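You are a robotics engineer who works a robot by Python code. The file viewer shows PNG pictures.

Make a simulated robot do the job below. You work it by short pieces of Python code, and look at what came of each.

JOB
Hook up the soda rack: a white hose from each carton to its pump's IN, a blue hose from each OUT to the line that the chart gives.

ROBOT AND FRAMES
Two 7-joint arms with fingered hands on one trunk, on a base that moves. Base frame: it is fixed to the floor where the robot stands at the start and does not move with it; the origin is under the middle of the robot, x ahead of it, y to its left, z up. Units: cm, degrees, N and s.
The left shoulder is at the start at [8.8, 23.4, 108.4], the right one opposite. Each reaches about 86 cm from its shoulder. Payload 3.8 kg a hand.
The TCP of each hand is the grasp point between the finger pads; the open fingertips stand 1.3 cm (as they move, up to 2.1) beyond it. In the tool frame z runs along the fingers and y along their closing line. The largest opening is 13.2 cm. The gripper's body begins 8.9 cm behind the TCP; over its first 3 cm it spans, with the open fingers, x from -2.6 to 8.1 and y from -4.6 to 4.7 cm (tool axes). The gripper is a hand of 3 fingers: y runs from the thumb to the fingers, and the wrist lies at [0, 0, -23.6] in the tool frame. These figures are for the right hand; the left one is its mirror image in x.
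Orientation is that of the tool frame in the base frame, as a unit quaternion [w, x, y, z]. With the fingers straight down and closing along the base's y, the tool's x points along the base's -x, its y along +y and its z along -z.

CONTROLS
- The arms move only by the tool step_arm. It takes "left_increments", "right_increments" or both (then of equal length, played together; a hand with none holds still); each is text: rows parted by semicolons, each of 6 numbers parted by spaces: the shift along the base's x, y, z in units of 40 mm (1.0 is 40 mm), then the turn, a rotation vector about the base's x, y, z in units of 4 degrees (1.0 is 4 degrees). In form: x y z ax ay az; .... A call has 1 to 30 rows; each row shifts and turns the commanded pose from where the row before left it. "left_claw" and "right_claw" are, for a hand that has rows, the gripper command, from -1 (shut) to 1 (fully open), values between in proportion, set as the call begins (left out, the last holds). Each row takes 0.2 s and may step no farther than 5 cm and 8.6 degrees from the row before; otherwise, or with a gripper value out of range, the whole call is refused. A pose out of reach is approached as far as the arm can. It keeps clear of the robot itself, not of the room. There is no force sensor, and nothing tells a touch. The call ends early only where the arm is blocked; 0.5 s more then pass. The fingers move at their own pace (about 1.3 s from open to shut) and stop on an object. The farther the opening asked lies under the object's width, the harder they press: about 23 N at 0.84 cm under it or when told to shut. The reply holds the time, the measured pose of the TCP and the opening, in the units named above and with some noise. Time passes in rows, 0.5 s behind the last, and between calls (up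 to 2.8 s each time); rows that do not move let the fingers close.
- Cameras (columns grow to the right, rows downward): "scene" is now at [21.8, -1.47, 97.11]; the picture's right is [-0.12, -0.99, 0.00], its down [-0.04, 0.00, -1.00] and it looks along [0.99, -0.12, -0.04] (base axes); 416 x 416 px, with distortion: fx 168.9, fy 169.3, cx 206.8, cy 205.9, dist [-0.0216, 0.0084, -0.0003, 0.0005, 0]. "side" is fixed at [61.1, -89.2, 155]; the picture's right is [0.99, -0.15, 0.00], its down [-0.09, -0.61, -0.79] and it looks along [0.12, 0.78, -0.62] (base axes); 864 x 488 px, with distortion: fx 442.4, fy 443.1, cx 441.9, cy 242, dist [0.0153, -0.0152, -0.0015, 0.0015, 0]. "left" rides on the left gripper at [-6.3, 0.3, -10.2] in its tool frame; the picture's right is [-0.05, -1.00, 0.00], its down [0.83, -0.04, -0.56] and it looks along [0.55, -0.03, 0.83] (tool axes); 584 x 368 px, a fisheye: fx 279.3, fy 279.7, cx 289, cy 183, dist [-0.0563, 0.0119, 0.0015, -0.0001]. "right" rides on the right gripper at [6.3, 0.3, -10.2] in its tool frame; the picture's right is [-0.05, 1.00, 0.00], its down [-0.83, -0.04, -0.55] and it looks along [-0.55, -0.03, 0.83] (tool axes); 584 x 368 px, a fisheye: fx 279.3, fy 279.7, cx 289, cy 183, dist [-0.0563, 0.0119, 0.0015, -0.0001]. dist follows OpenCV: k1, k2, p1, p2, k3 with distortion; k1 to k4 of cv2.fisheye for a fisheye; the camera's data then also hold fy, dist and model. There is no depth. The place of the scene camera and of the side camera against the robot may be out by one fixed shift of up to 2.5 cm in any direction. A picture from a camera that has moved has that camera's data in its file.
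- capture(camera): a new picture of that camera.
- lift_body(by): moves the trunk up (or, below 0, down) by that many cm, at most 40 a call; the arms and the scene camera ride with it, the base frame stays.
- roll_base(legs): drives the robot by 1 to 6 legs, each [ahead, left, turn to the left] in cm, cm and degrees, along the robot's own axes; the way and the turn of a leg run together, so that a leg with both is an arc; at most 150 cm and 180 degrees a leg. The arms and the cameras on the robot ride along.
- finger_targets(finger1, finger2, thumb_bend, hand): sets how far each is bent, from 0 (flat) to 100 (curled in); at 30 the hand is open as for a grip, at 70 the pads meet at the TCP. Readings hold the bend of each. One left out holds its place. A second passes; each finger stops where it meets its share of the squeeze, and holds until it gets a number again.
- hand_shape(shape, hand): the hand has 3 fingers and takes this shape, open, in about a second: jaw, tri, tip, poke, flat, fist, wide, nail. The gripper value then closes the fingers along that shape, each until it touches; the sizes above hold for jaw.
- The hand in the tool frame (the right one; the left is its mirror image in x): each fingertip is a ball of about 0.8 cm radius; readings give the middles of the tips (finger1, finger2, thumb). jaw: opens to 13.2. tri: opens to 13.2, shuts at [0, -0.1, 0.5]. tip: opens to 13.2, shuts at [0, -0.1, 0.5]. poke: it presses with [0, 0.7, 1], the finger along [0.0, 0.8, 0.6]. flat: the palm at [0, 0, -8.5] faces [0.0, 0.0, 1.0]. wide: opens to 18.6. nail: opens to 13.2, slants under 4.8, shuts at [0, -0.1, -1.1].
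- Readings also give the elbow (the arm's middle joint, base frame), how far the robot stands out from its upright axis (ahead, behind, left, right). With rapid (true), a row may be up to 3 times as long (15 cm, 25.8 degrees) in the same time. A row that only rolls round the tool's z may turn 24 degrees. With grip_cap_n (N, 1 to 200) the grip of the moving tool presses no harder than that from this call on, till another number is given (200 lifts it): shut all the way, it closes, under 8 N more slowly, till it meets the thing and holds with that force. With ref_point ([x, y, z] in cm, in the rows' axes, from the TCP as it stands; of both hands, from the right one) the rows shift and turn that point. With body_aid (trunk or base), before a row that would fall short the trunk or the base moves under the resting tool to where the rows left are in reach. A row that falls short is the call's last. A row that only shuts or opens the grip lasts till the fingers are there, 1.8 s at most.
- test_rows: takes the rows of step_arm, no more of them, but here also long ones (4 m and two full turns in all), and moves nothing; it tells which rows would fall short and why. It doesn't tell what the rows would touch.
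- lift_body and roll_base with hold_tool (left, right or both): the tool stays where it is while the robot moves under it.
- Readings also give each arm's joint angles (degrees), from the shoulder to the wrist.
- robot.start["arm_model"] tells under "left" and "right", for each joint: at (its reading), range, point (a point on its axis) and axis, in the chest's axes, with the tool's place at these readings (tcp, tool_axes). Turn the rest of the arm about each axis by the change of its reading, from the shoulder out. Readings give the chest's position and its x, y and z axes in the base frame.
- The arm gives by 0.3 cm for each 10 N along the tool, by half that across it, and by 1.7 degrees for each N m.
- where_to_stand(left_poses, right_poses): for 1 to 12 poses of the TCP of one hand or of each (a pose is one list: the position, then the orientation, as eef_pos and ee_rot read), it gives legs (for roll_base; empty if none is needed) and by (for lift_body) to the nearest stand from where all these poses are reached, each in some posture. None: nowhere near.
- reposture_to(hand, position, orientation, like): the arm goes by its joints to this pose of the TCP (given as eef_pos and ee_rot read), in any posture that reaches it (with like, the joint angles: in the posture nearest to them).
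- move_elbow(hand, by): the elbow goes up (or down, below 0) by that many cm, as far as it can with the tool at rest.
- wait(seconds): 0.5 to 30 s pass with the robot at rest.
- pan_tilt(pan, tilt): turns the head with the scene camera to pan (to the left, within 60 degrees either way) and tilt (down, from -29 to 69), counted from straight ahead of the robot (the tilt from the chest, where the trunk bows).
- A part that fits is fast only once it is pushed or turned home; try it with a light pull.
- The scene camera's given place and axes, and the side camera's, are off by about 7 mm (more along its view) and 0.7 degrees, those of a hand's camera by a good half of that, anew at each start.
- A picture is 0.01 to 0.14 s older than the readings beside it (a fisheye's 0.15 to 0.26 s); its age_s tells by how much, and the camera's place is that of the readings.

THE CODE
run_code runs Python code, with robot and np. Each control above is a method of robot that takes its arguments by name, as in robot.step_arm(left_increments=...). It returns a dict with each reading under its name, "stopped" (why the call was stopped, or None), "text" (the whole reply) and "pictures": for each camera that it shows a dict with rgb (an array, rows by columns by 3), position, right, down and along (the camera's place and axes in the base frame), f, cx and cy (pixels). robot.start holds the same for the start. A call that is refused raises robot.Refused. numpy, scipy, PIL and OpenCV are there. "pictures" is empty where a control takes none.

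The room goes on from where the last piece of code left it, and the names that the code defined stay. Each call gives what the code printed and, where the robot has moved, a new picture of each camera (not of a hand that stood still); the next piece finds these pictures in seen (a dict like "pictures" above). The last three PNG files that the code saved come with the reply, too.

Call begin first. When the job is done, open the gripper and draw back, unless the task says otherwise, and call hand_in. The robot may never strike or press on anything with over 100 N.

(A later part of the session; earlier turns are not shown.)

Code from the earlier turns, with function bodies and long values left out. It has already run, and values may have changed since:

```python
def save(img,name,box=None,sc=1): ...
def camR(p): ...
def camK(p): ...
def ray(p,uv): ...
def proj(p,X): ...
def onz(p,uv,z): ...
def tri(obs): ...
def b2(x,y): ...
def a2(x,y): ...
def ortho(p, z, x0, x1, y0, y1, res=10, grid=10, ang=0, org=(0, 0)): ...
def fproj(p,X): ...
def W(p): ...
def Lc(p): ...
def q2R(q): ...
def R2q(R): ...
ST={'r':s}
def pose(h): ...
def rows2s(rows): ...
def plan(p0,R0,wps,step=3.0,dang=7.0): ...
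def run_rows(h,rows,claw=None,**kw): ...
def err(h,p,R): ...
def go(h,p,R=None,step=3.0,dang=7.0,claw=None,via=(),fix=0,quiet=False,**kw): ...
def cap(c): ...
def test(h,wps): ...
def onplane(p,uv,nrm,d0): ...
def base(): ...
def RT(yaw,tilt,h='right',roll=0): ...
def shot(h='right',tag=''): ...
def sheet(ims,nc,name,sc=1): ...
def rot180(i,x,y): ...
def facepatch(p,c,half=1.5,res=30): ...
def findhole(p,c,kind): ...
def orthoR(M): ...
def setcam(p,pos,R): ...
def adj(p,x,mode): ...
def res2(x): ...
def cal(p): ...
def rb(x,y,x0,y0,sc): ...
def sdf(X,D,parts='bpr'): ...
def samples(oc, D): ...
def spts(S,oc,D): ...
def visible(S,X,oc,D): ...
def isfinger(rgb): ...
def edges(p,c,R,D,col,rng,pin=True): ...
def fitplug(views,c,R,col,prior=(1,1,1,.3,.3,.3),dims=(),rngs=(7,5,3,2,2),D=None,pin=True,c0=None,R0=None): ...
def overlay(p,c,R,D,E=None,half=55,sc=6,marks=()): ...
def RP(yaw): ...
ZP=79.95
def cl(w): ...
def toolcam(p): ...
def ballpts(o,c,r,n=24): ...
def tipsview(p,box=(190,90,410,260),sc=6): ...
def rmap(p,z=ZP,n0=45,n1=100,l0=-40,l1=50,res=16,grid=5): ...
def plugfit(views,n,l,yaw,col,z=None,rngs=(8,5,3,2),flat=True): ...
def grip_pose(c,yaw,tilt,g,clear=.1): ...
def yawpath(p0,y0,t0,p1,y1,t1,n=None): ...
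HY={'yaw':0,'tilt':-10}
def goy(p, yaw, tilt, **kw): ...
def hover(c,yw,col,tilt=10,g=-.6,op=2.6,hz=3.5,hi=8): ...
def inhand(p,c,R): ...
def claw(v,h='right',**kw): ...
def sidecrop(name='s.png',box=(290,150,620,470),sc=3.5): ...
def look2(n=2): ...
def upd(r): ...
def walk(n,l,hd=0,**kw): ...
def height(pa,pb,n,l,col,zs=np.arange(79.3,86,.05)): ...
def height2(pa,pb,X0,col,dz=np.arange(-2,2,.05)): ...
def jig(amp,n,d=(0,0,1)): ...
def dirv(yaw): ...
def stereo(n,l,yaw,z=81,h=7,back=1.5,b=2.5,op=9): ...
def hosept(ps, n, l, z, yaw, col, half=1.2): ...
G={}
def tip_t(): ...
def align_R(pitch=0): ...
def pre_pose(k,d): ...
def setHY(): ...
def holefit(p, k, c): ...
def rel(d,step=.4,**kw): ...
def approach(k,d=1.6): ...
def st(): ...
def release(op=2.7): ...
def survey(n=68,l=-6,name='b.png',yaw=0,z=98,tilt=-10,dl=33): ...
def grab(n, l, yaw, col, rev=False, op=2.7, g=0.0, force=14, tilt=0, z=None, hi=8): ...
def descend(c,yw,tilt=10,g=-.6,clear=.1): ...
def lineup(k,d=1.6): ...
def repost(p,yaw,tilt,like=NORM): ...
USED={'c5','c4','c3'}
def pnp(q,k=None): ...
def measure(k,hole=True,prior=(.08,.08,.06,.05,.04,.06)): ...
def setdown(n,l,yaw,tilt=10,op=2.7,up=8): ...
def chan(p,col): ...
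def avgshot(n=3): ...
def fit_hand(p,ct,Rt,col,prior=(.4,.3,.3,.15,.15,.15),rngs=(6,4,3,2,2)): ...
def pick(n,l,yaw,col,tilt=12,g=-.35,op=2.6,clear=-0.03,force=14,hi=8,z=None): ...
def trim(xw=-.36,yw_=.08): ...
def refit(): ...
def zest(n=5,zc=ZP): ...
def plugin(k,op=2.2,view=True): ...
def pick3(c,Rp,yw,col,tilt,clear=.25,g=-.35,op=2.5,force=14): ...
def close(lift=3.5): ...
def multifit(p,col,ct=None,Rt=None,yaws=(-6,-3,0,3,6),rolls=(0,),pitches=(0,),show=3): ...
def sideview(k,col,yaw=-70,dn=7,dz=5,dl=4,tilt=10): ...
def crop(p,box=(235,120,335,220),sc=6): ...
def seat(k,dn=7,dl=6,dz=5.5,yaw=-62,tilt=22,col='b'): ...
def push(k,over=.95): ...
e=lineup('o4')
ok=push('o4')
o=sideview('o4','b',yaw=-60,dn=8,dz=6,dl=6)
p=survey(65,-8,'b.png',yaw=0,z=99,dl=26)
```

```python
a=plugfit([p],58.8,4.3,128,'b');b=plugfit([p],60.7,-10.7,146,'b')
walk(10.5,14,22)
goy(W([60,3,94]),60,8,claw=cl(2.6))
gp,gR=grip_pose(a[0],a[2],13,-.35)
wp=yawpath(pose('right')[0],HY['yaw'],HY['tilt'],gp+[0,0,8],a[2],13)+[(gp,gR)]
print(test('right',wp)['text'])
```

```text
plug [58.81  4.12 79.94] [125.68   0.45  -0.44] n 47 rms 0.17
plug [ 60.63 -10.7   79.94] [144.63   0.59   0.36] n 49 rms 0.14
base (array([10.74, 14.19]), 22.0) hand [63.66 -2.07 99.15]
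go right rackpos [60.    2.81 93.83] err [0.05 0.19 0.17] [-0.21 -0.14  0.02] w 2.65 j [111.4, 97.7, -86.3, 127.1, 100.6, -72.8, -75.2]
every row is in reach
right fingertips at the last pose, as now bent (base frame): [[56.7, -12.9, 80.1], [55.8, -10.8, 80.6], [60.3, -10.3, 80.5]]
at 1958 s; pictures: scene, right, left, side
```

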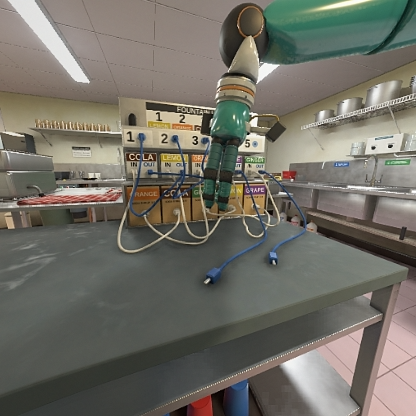

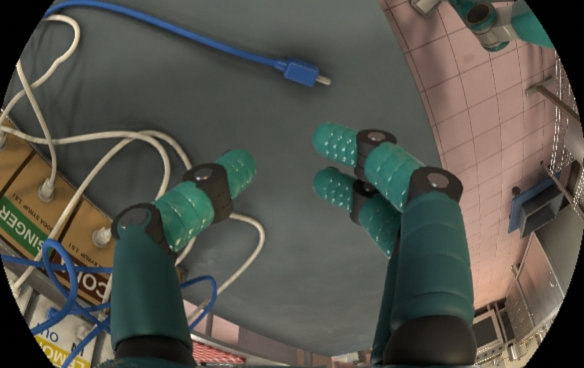

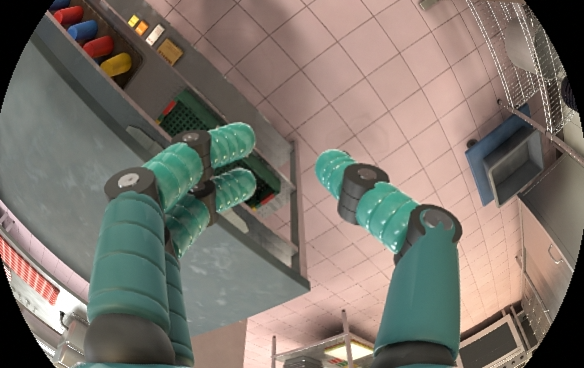

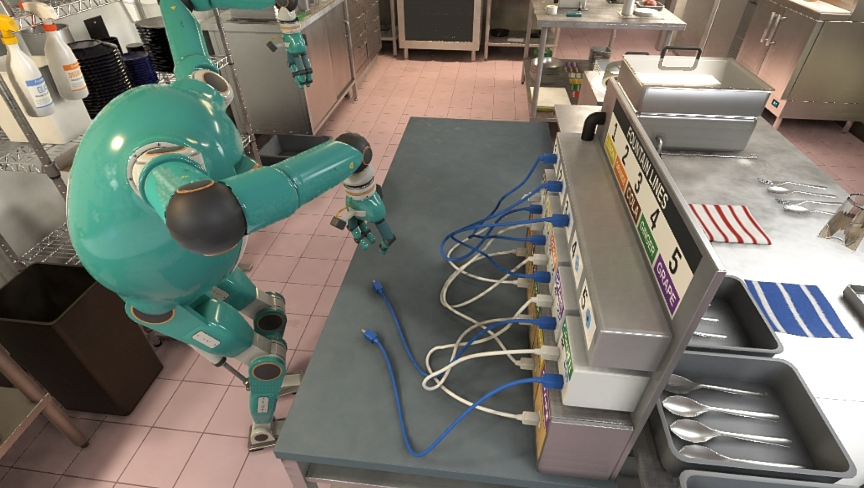

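```python
pick(58.8,4.15,126,'b',tilt=14);sheet(G['ov'],2,'a.png');print(G['z0'],zest(1))
```

```text
go right rackpos [60.23  2.58 84.42] err [-0.17  0.08 -0.08] [0.18 0.09 0.12] w 2.65 j [98.4, 91.8, -91.4, 116.0, 106.2, -61.6, -154.5]
plug [58.94  3.92 80.  ] [126.42   0.49   0.01] n 43 rms 0.24
down: err [-0.06 -0.17  0.15]
expected [-0.12  0.26  0.74]
in hand [-0.16  0.19  0.85] ypr [-0.04  5.01  0.18] n 42 rms 0.23 tip [-2.84  0.19  1.57]
in hand [-0.13  0.2   0.79] ypr [-0.01  5.54  0.29] n 41 rms 0.25 tip [-2.81  0.2   1.54]
in hand [-0.3   0.03  0.83] ypr [-0.39  6.1  -0.08] n 41 rms 0.19 tip [-2.97  0.01  1.6 ]
z in hand [0.91] 0.91
0.8260209738146623 0.9101216027487439
at 1968 s; pictures: scene, right, side, a.png
```

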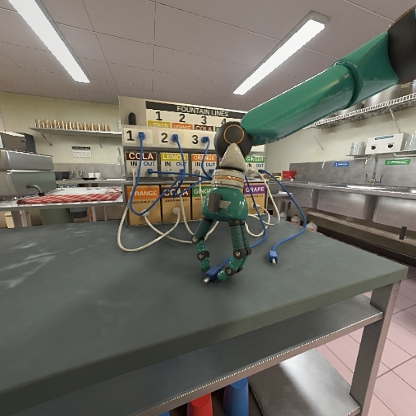

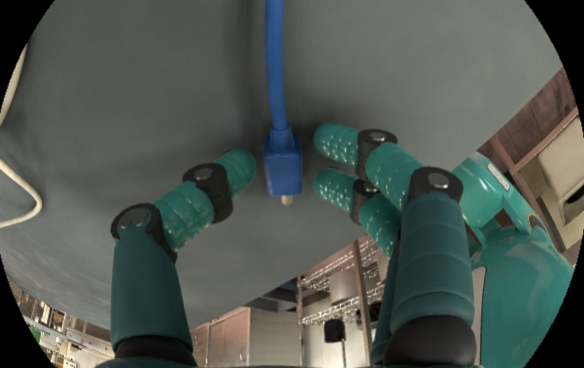

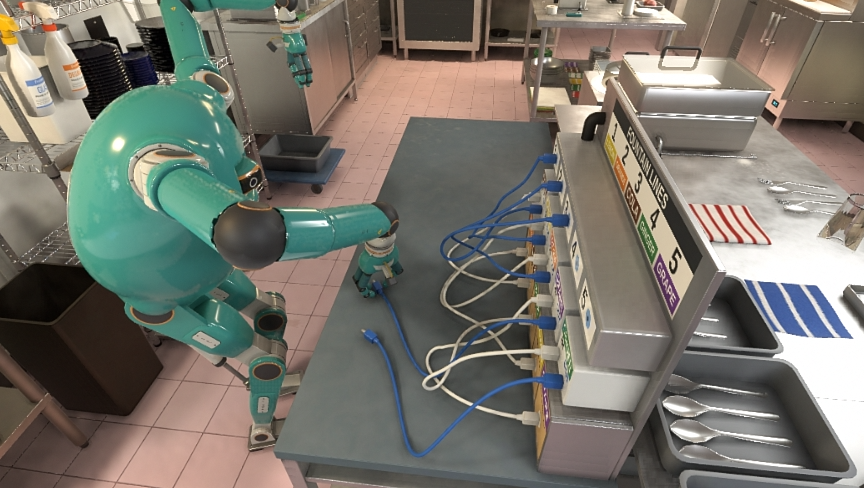

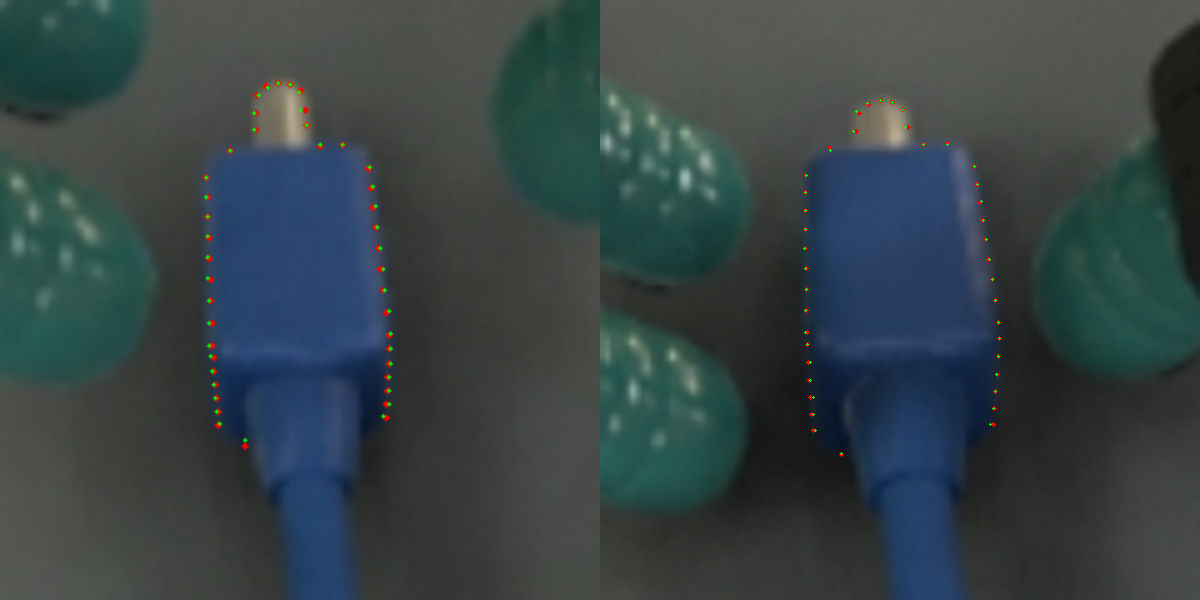

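```python
G['z0']=.87
close(4)
if ST['r']['right_gripper_width']>1.0:
    goy(W([60,1,93]),110,14,step=2,quiet=True)
    goy(W([63,-4,102]),80,14,step=2,quiet=True)
    goy(W([68,-12,108]),45,18,step=2)
```

```text
w 1.37
score 21.0 [-0.33  0.12  0.87] [2.14 5.18 0.92] n 33 tip [-3.01  0.23  1.6 ]
w 1.39
in hand [-0.34  0.11  0.87] ypr [1.7  4.65 0.2 ] n 31 rms 0.18 tip [-3.02  0.19  1.57]
go right rackpos [ 68.08 -12.05 107.97] err [-0.06  0.07  0.03] [0.08 0.01 0.16] w 1.39 j [113.9, 116.1, -74.0, 104.7, 112.2, -86.3, -95.4]
at 1976 s; pictures: scene, right, side, a.png
```

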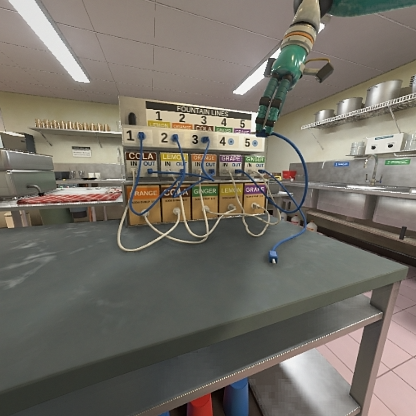

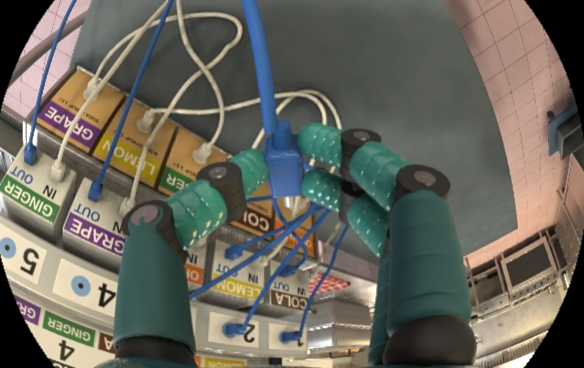

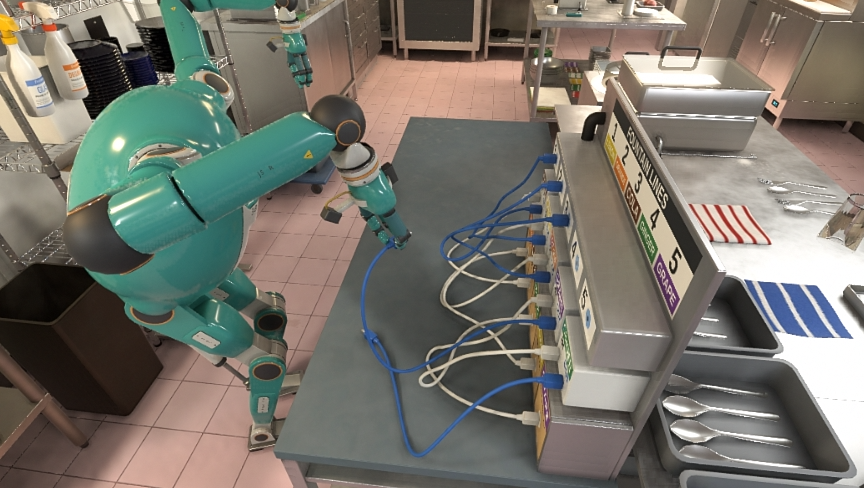

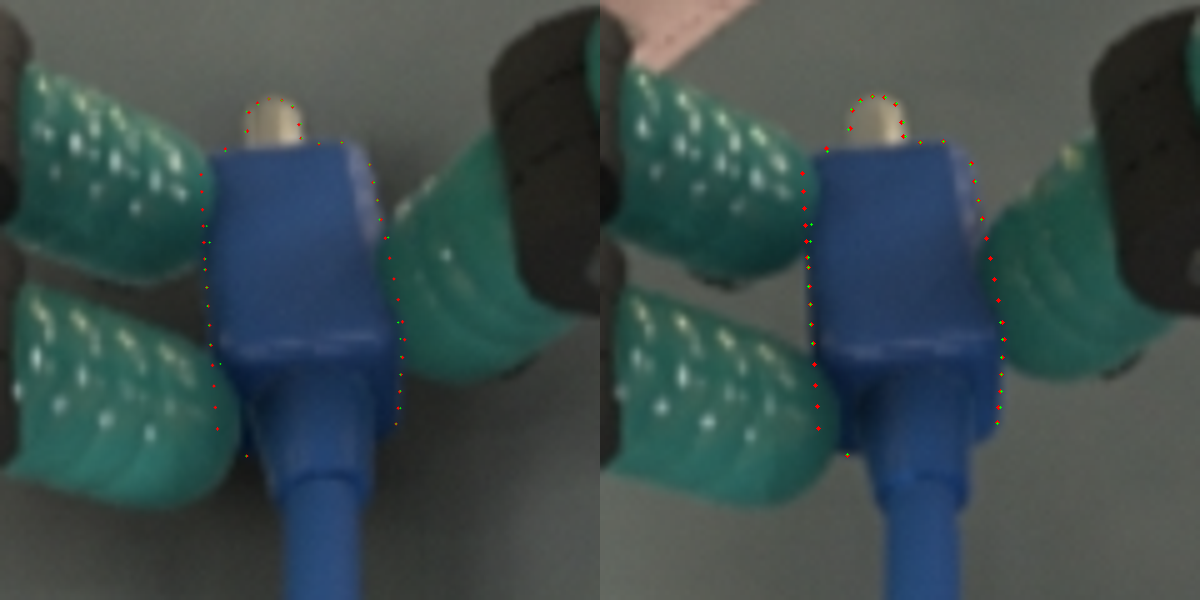

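```python
goy(W([76,-20,110]),20,20,step=2,quiet=True)
walk(18,2,25,hold_tool='right')
goy(W([83,-28,112]),0,18,step=2)
walk(19.5,-6.5,25,hold_tool='right')
walk(20,-6.5,40,hold_tool='right')
goy(W([87,-28.8,111.4]),0,13,step=1.5)
o=multifit(avgshot(2),'b',yaws=(-4,0,4),pitches=(0,-4,-8));save(o,'a.png')
```

```text
base (array([17.45,  1.74]), 25.0) hand [ 76.07 -20.04 110.09]
go right rackpos [ 83.08 -27.99 111.94] err [-0.08  0.01  0.06] [ 0.19 -0.16  0.1 ] w 1.34 j [108.2, 108.9, -62.9, 89.9, 96.5, -97.4, -56.4]
base (array([19.9 , -6.74]), 24.799999999999997) hand [ 83.03 -28.04 111.91]
base (array([19.85, -6.52]), 39.9) hand [ 83.01 -28.25 111.91]
go right rackpos [ 86.92 -28.92 111.54] err [ 0.1   0.1  -0.14] [-0.07 -0.14 -0.02] w 1.37 j [105.5, 121.7, -64.8, 92.1, 100.9, -100.5, -52.0]
score 17.1 [-0.42  0.08  0.9 ] [ 0.47  2.21 -0.18] n 30 tip [-3.14  0.1   1.49]
score 16.6 [-0.41  0.09  0.88] [0.85 1.95 1.6 ] n 28 tip [-3.13  0.13  1.46]
score 16.6 [-0.42  0.09  0.89] [0.78 2.12 1.6 ] n 28 tip [-3.13  0.13  1.47]
at 1991 s; pictures: scene, right, left, side, a.png
```

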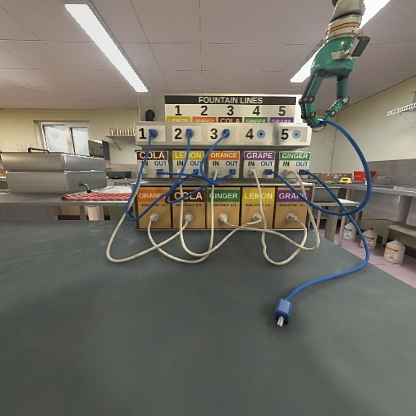

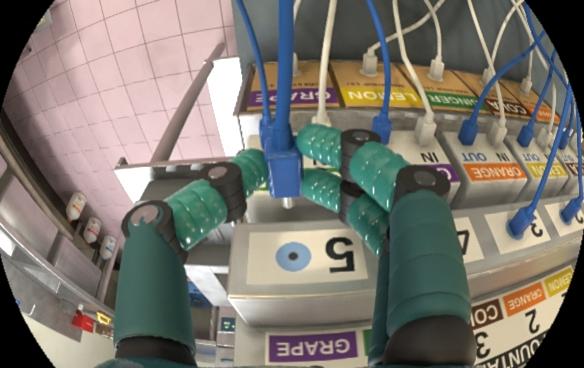

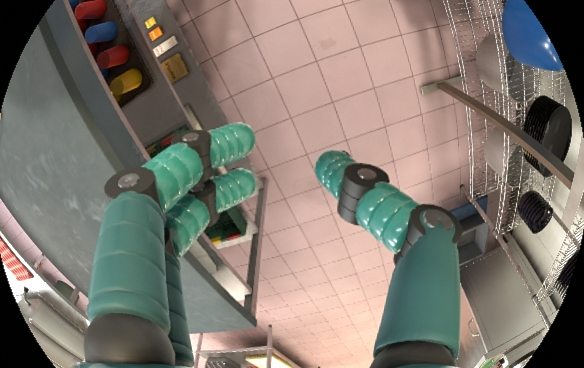

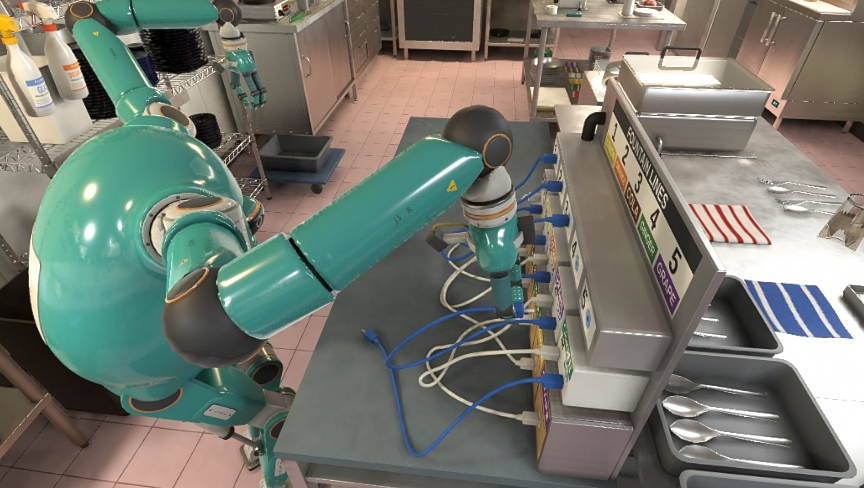

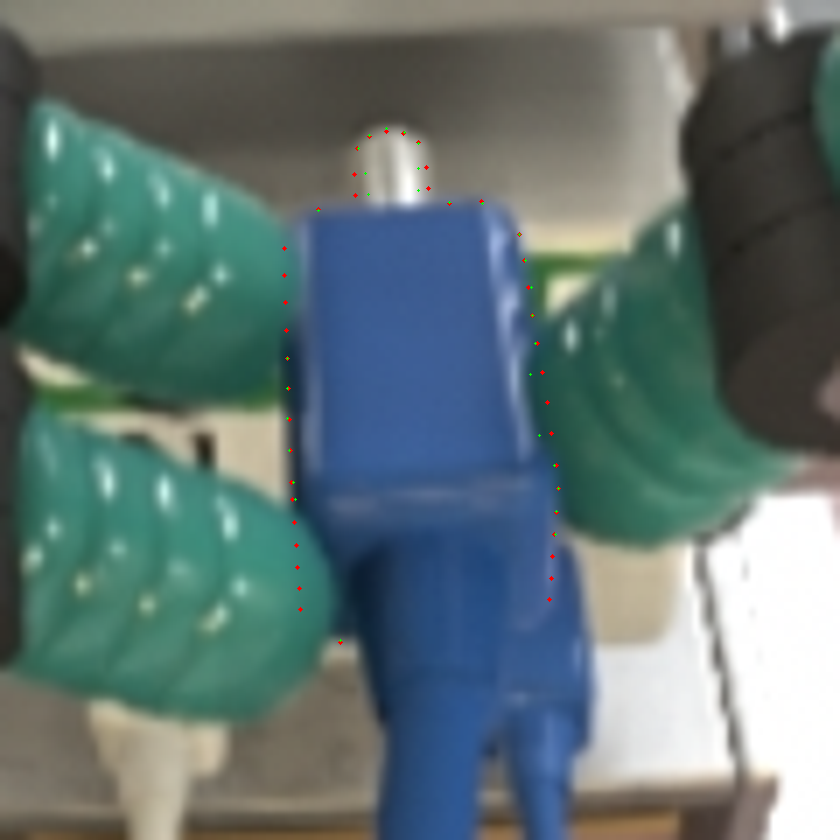

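```python
print(Lc(ST['r']['left_elbow']))
e=lineup('l5');print(e,HY);save(G['im'],'b.png')
```

```text
[-11.21  32.51 129.83]
in hand [-0.4   0.08  0.87] ypr [ 0.51  2.13 -0.59] n 32 rms 0.21 tip [-3.12  0.1   1.46]
go right rackpos [ 92.52 -28.98 110.93] err [-0.05  0.11 -0.1 ] [-0.34 -0.04  0.01] w 1.37 j [103.9, 112.5, -64.2, 76.5, 96.5, -100.9, -58.8]
in hand [-0.4   0.08  0.87] ypr [ 0.59  1.97 -0.38] n 33 rms 0.17 tip [-3.12  0.11  1.45]
pnp ['l5'] shift [0.02 0.06 0.02] res 0.01
tip - hole [-1.54 -0.03  0.02] axis yaw 0.1 pitch 0.3 w 1.37
[-1.54 -0.03  0.02] {'yaw': np.float64(-0.5154965274218455), 'tilt': np.float64(12.002596682220142)}
at 1994 s; pictures: scene, right, side, b.png
```

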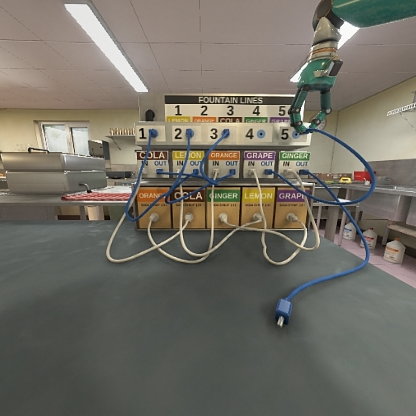

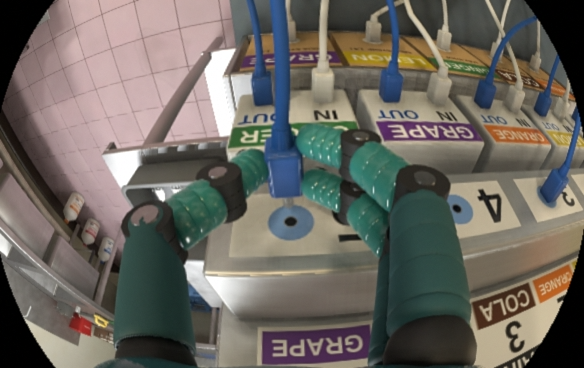

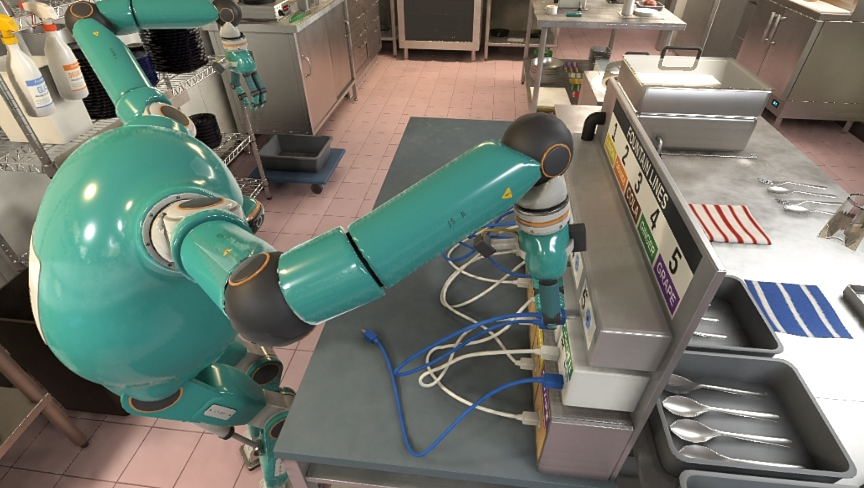

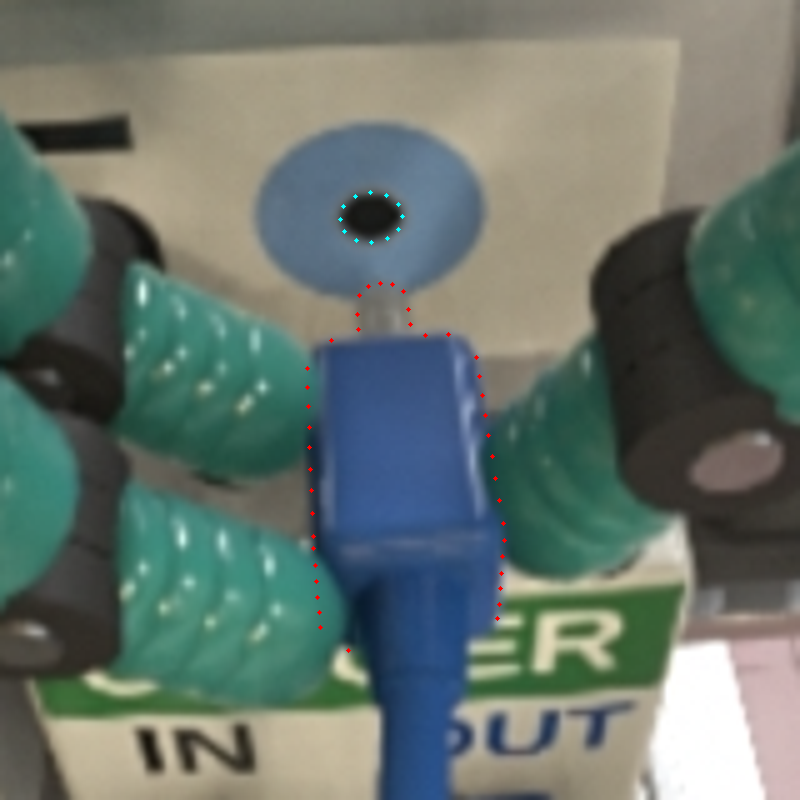

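```python
ok=push('l5');print(ok)
```

```text
in hand [-0.3   0.1   0.86] ypr [ 0.81  2.5  -0.57] n 27 rms 0.30 tip [-3.02  0.13  1.46]
pnp ['l4'] shift [-0.03 -0.01 -0.04] res 0.01
tip - hole [0.67 0.01 0.06] axis yaw 0.3 pitch -0.4 w 1.37
tcp [ 95.67 -28.81 110.97] tilt 11.45 cam [ 87.41 -28.52 119.74] w 1.37
in hand [-0.25  0.11  0.86] ypr [ 2.03  2.91 -0.83] n 18 rms 0.25 tip [-2.96  0.2   1.48]
pnp ['l4'] shift [-0.02  0.01 -0.01] res 0.00
tip - hole [1.41 0.12 0.02] axis yaw 1.8 pitch -1.4 w 1.36
tcp [ 95.14 -28.79 110.72] tilt 12.48 cam [ 87.09 -28.57 119.48] w 1.41
in hand [-0.51  0.15  0.92] ypr [ 1.95  2.17 -0.33] n 23 rms 0.27 tip [-3.22  0.24  1.51]
pnp ['l4'] shift [-0.07  0.06 -0.01] res 0.01
tip - hole [ 1.4   0.17 -0.07] axis yaw 1.6 pitch 0.1 w 1.37
tcp [ 95.61 -28.88 111.05] tilt 11.44 cam [ 87.38 -28.57 119.73] w 1.38
depth in / home / pulled 0.67 1.41 1.4
True
at 2006 s; pictures: scene, right, side, c.png
```

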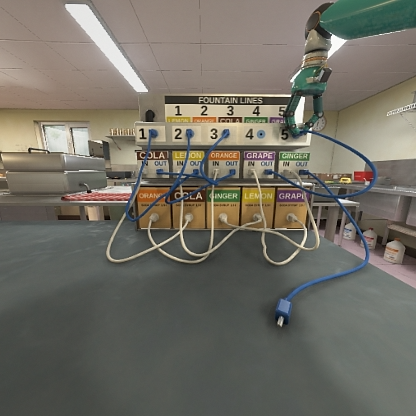

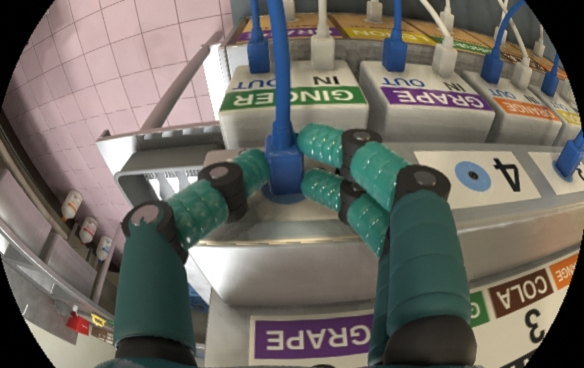

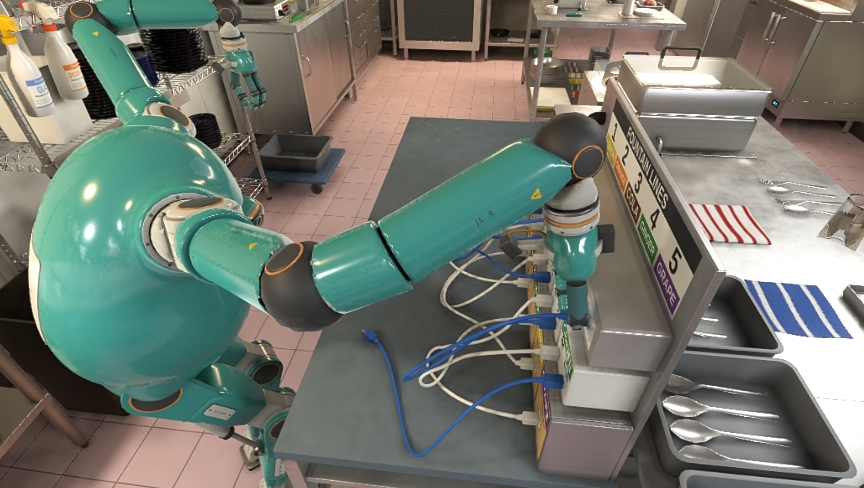

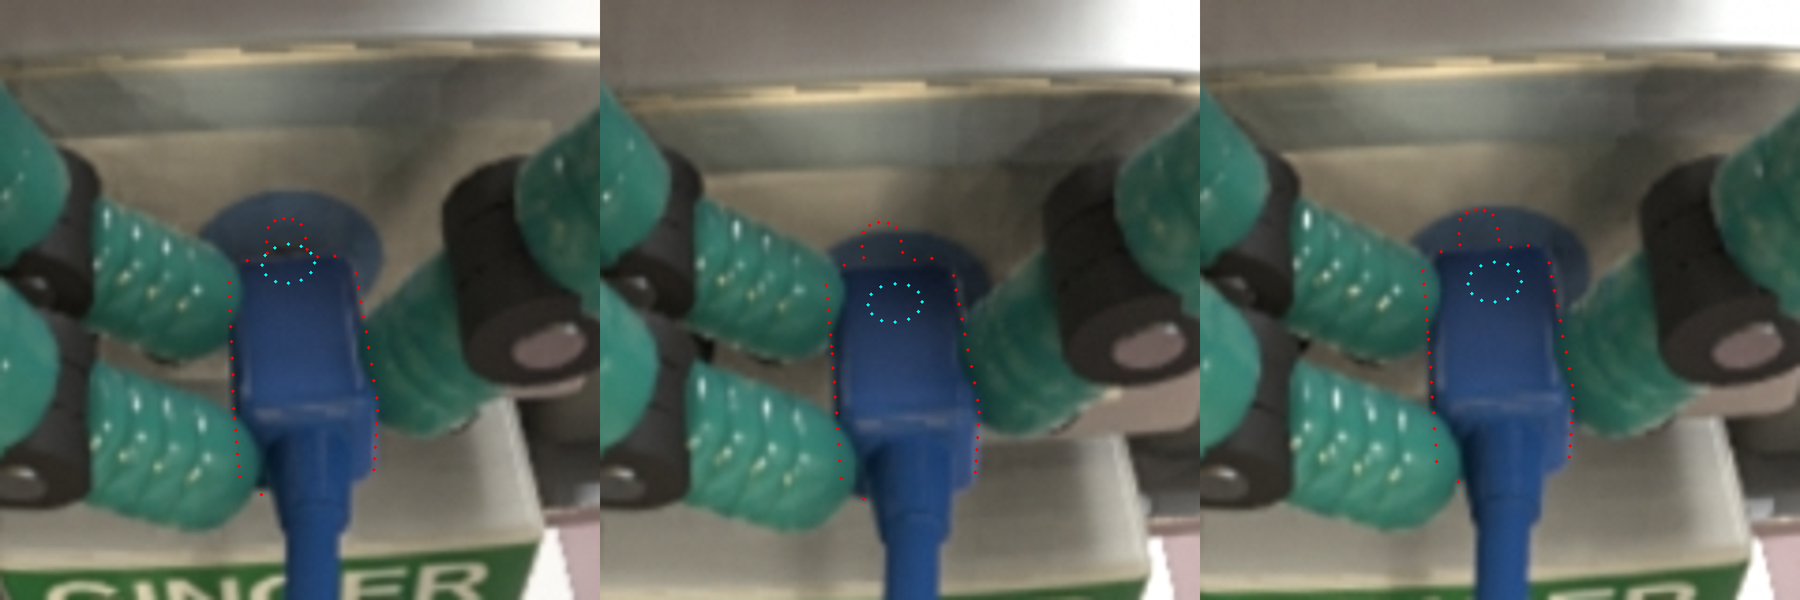

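```python
USED.add('l5');release(2.2)
goy(W([89,-28.8+2,115]),0,20,quiet=True)
save(seat('l5'),'a.png')
```

```text
seat l5 gap -0.11 [-1.25 -0.02  0.01] [0.82 0.43 8.41] n 23 rms 0.25
at 2015 s; pictures: scene, right, side, a.png
```

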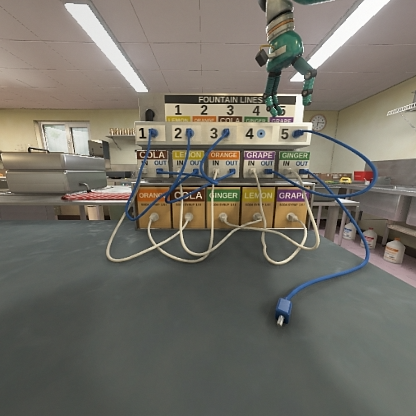

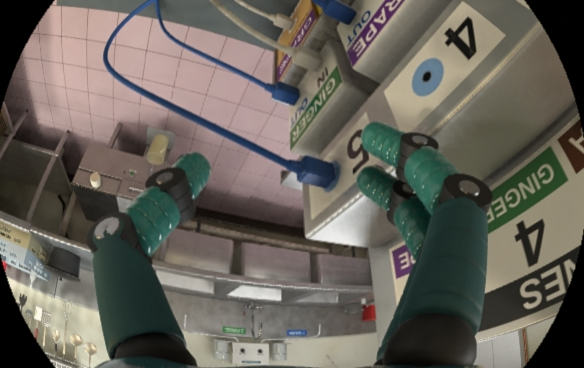

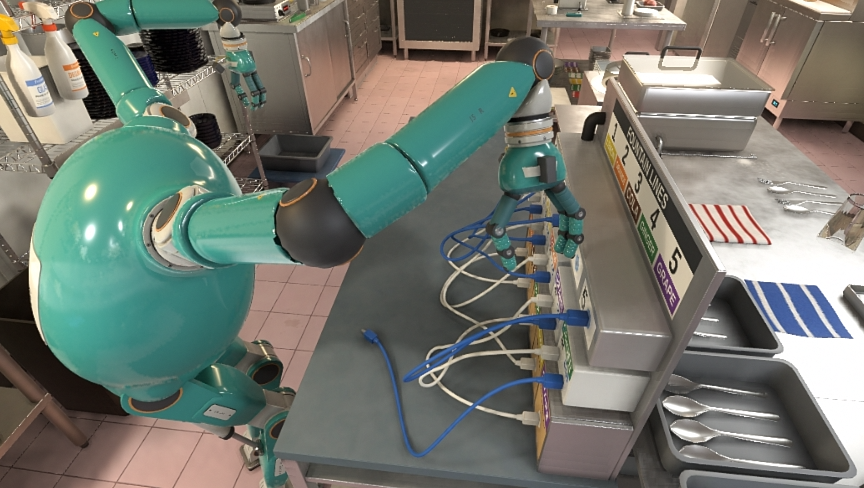

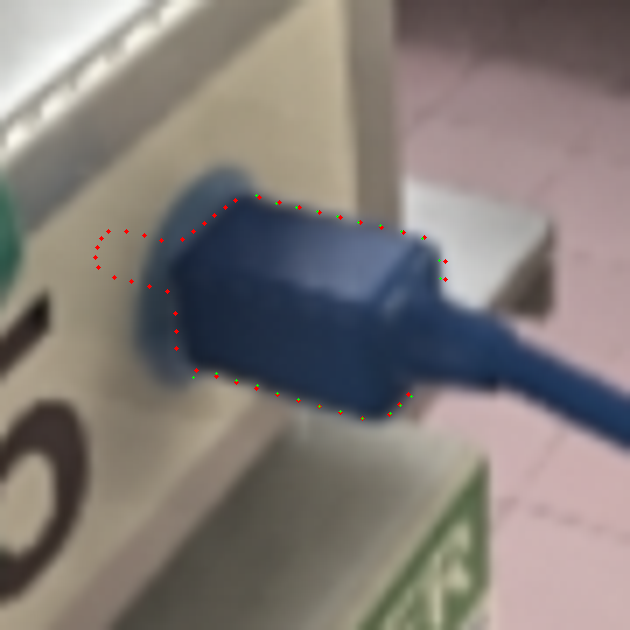

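```python
goy(W([86,-20,117]),-20,26,quiet=True);goy(W([80,-12,113]),0,28,quiet=True)
ps=cap('side')
p0=robot.start['pictures']['side']
for uv,z in [((163,370),0),((128,415),0),((205,338),0),((250,268),0),((118,275),55),((90,330),55),((188,95),90),((62,168),90)]:
    print(uv,z,Lc(onz(ps,uv,z)).round(0))
walk(19,-8,25,hold_tool='right')
goy(W([70,-10,105]),20,15,claw=cl(2.6))
```

```text
(163, 370) 0 [-45.  28.   0.]
(128, 415) 0 [-46.   8.   0.]
(205, 338) 0 [-37.  46.   0.]
(250, 268) 0 [-38.  93.   0.]
(118, 275) 55 [-38.  27.  55.]
(90, 330) 55 [-30.   4.  55.]
(188, 95) 90 [-41.  98.  90.]
(62, 168) 90 [-45.  36.  90.]
base (array([18.78, -8.26]), 25.299999999999997) hand [ 80.04 -11.72 112.82]
go right rackpos [ 69.73 -10.19 105.31] err [ 0.31  0.11 -0.31] [-0.01  0.3  -0.02] w 2.58 j [138.6, 86.4, -94.4, 123.0, 103.5, -82.7, -21.3]
at 2023 s; pictures: scene, right, left, side
```

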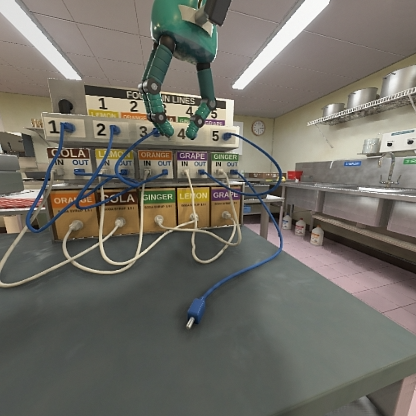

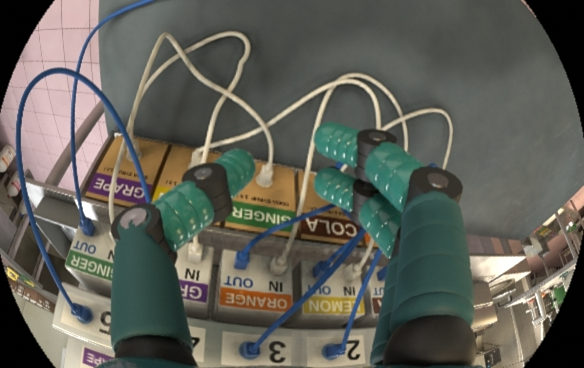

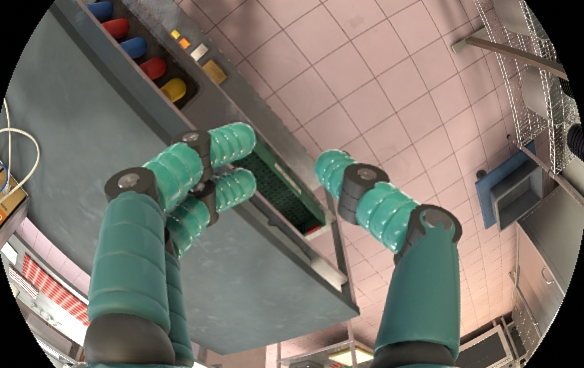

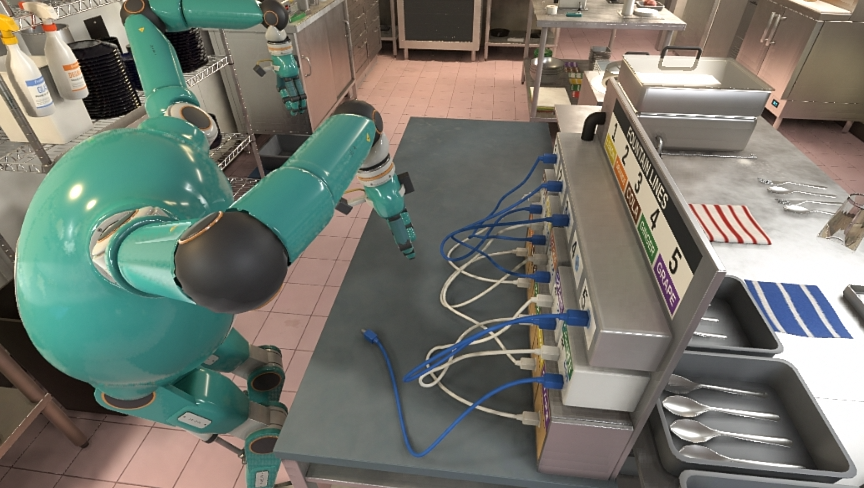

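```python
walk(13,-12,22,hold_tool='right')
goy(W([62,-11,96]),80,8)
gp,gR=grip_pose(W([60.63,-10.7,ZP]),145,14,-.35)
wp=yawpath(pose('right')[0],HY['yaw'],HY['tilt'],gp+[0,0,8],145,14)+[(gp,gR)]
print(test('right',wp)['text'])
gp2,gR2=grip_pose(W([60.63,-10.7,ZP]),150,14,-.35)
print(test('right',wp+[(gp2,gR2)])['text'])
```

```text
base (array([ 13.47, -12.05]), 21.7) hand [ 69.77 -10.14 105.24]
go right rackpos [ 62.01 -10.94  96.11] err [-0.02 -0.05 -0.11] [ 0.15  0.15 -0.38] w 2.59 j [121.1, 75.8, -91.1, 117.1, 104.7, -72.4, -83.9]
every row is in reach
right fingertips at the last pose, as now bent (base frame): [[55.3, -28.2, 80.0], [53.8, -26.5, 80.6], [57.9, -24.6, 80.4]]
every row is in reach
right fingertips at the last pose, as now bent (base frame): [[55.5, -28.3, 80.0], [53.9, -26.6, 80.6], [57.7, -24.4, 80.4]]
at 2029 s; pictures: scene, right, left, side
```

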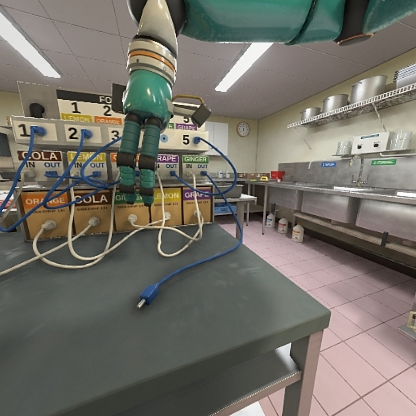

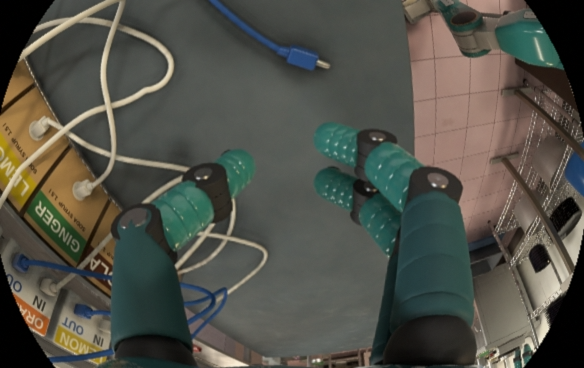

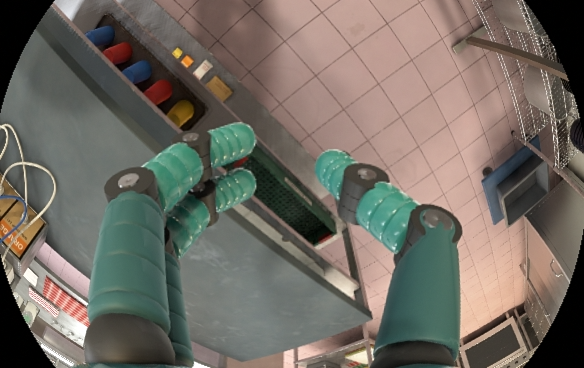

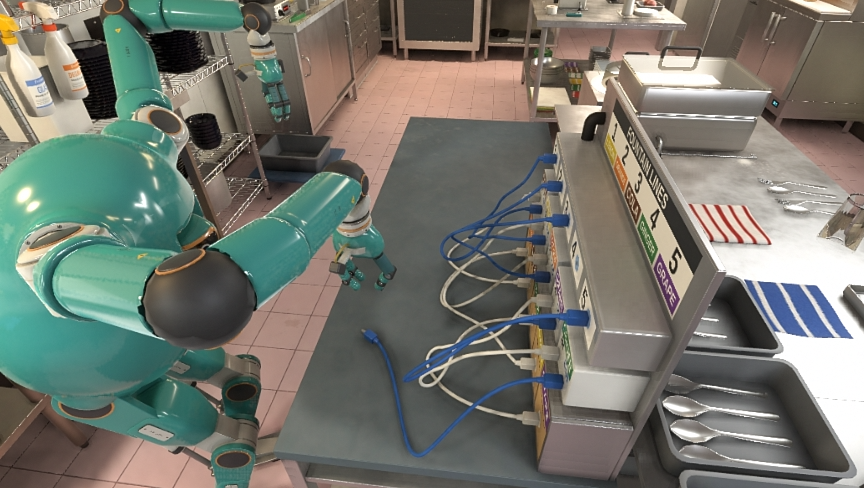

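```python
pick(60.63,-10.7,145,'b',tilt=14);sheet(G['ov'],2,'a.png');print(G['z0'],zest(1))
```

```text
go right rackpos [ 62.44 -11.72  84.13] err [-0.14  0.    0.21] [0.26 0.2  0.12] w 2.59 j [105.7, 70.7, -91.8, 106.6, 107.3, -66.1, -160.3]
plug [ 60.73 -10.87  80.  ] [145.07   0.76  -0.27] n 44 rms 0.24
down: err [ 0.06  0.04 -0.06]
expected [-0.19 -0.01  0.86]
in hand [-0.18  0.05  0.86] ypr [0.8  5.14 1.73] n 42 rms 0.20 tip [-2.86  0.09  1.59]
in hand [-0.17  0.05  0.86] ypr [0.77 5.21 1.83] n 42 rms 0.20 tip [-2.86  0.08  1.59]
in hand [-0.23  0.04  0.88] ypr [0.4  5.8  0.58] n 41 rms 0.19 tip [-2.9   0.06  1.64]
z in hand [0.93] 0.93
0.901652195248971 0.9334009794005664
at 2038 s; pictures: scene, right, side, a.png
```

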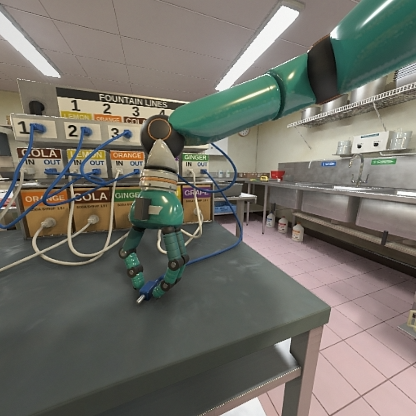

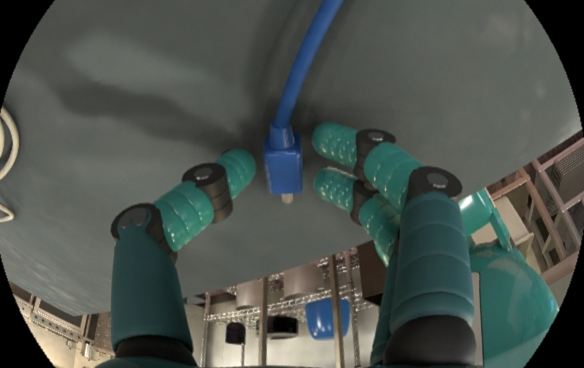

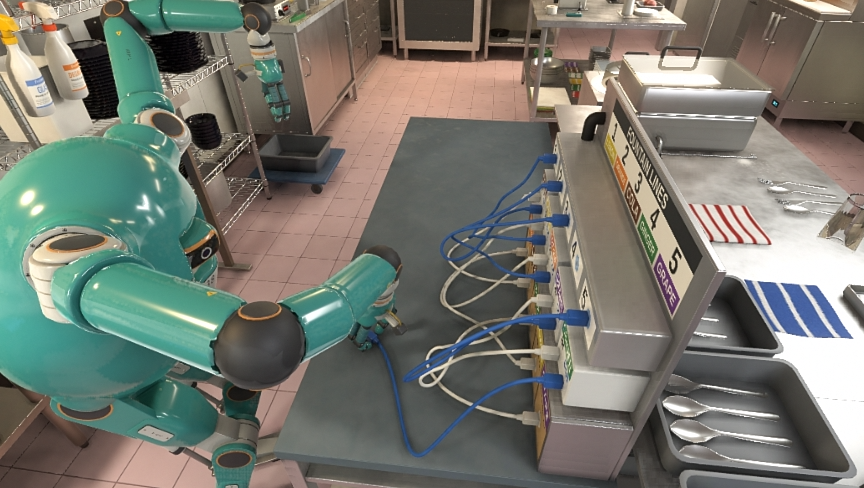

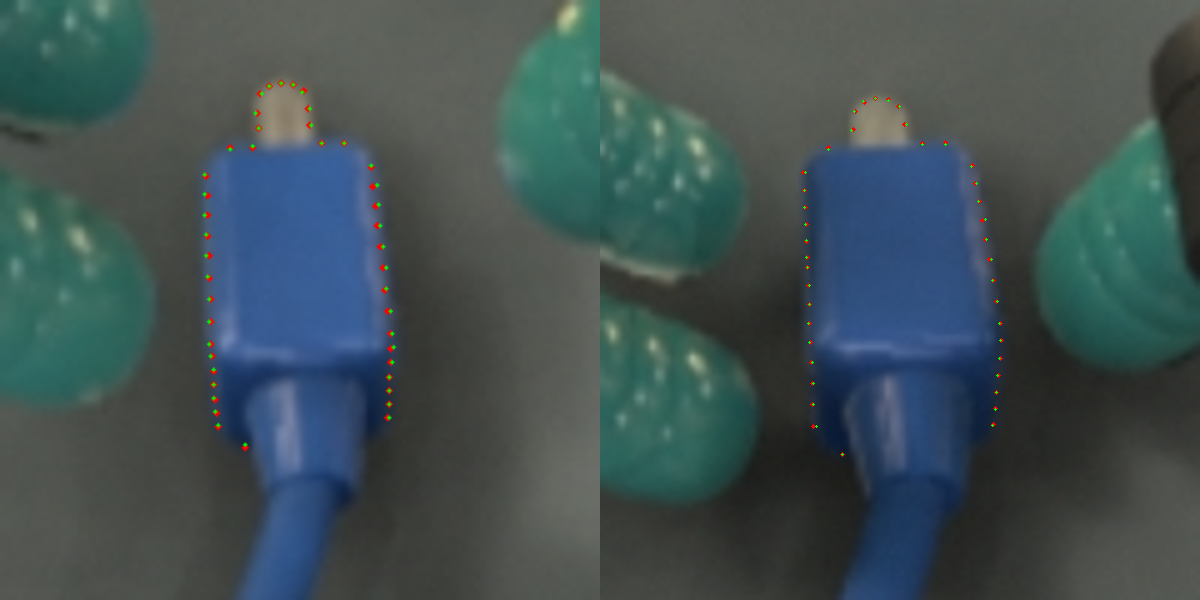

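```python
trim(-.40)
close(4)
if ST['r']['right_gripper_width']>1.0:
    goy(W([60,-10,92]),120,14,step=2,quiet=True)
    goy(W([63,-9,100]),85,14,step=2)
```

```text
in hand [-0.41  0.07  0.95] ypr [0.32 5.85 1.  ] n 41 rms 0.17 tip [-3.09  0.09  1.71]
w 1.17
score 16.8 [-0.55  0.14  0.96] [-8.81  5.18 -1.45] n 28 tip [-3.2  -0.29  1.68]
w 1.13
in hand [-0.53  0.14  0.94] ypr [-8.94  4.74 -1.46] n 29 rms 0.18 tip [-3.19 -0.29  1.64]
go right rackpos [ 63.05  -8.78 100.22] err [-0.11 -0.2  -0.22] [-0.11  0.38  0.11] w 1.13 j [124.1, 77.0, -88.6, 113.7, 109.6, -70.9, -91.9]
at 2046 s; pictures: scene, right, side, a.png
```

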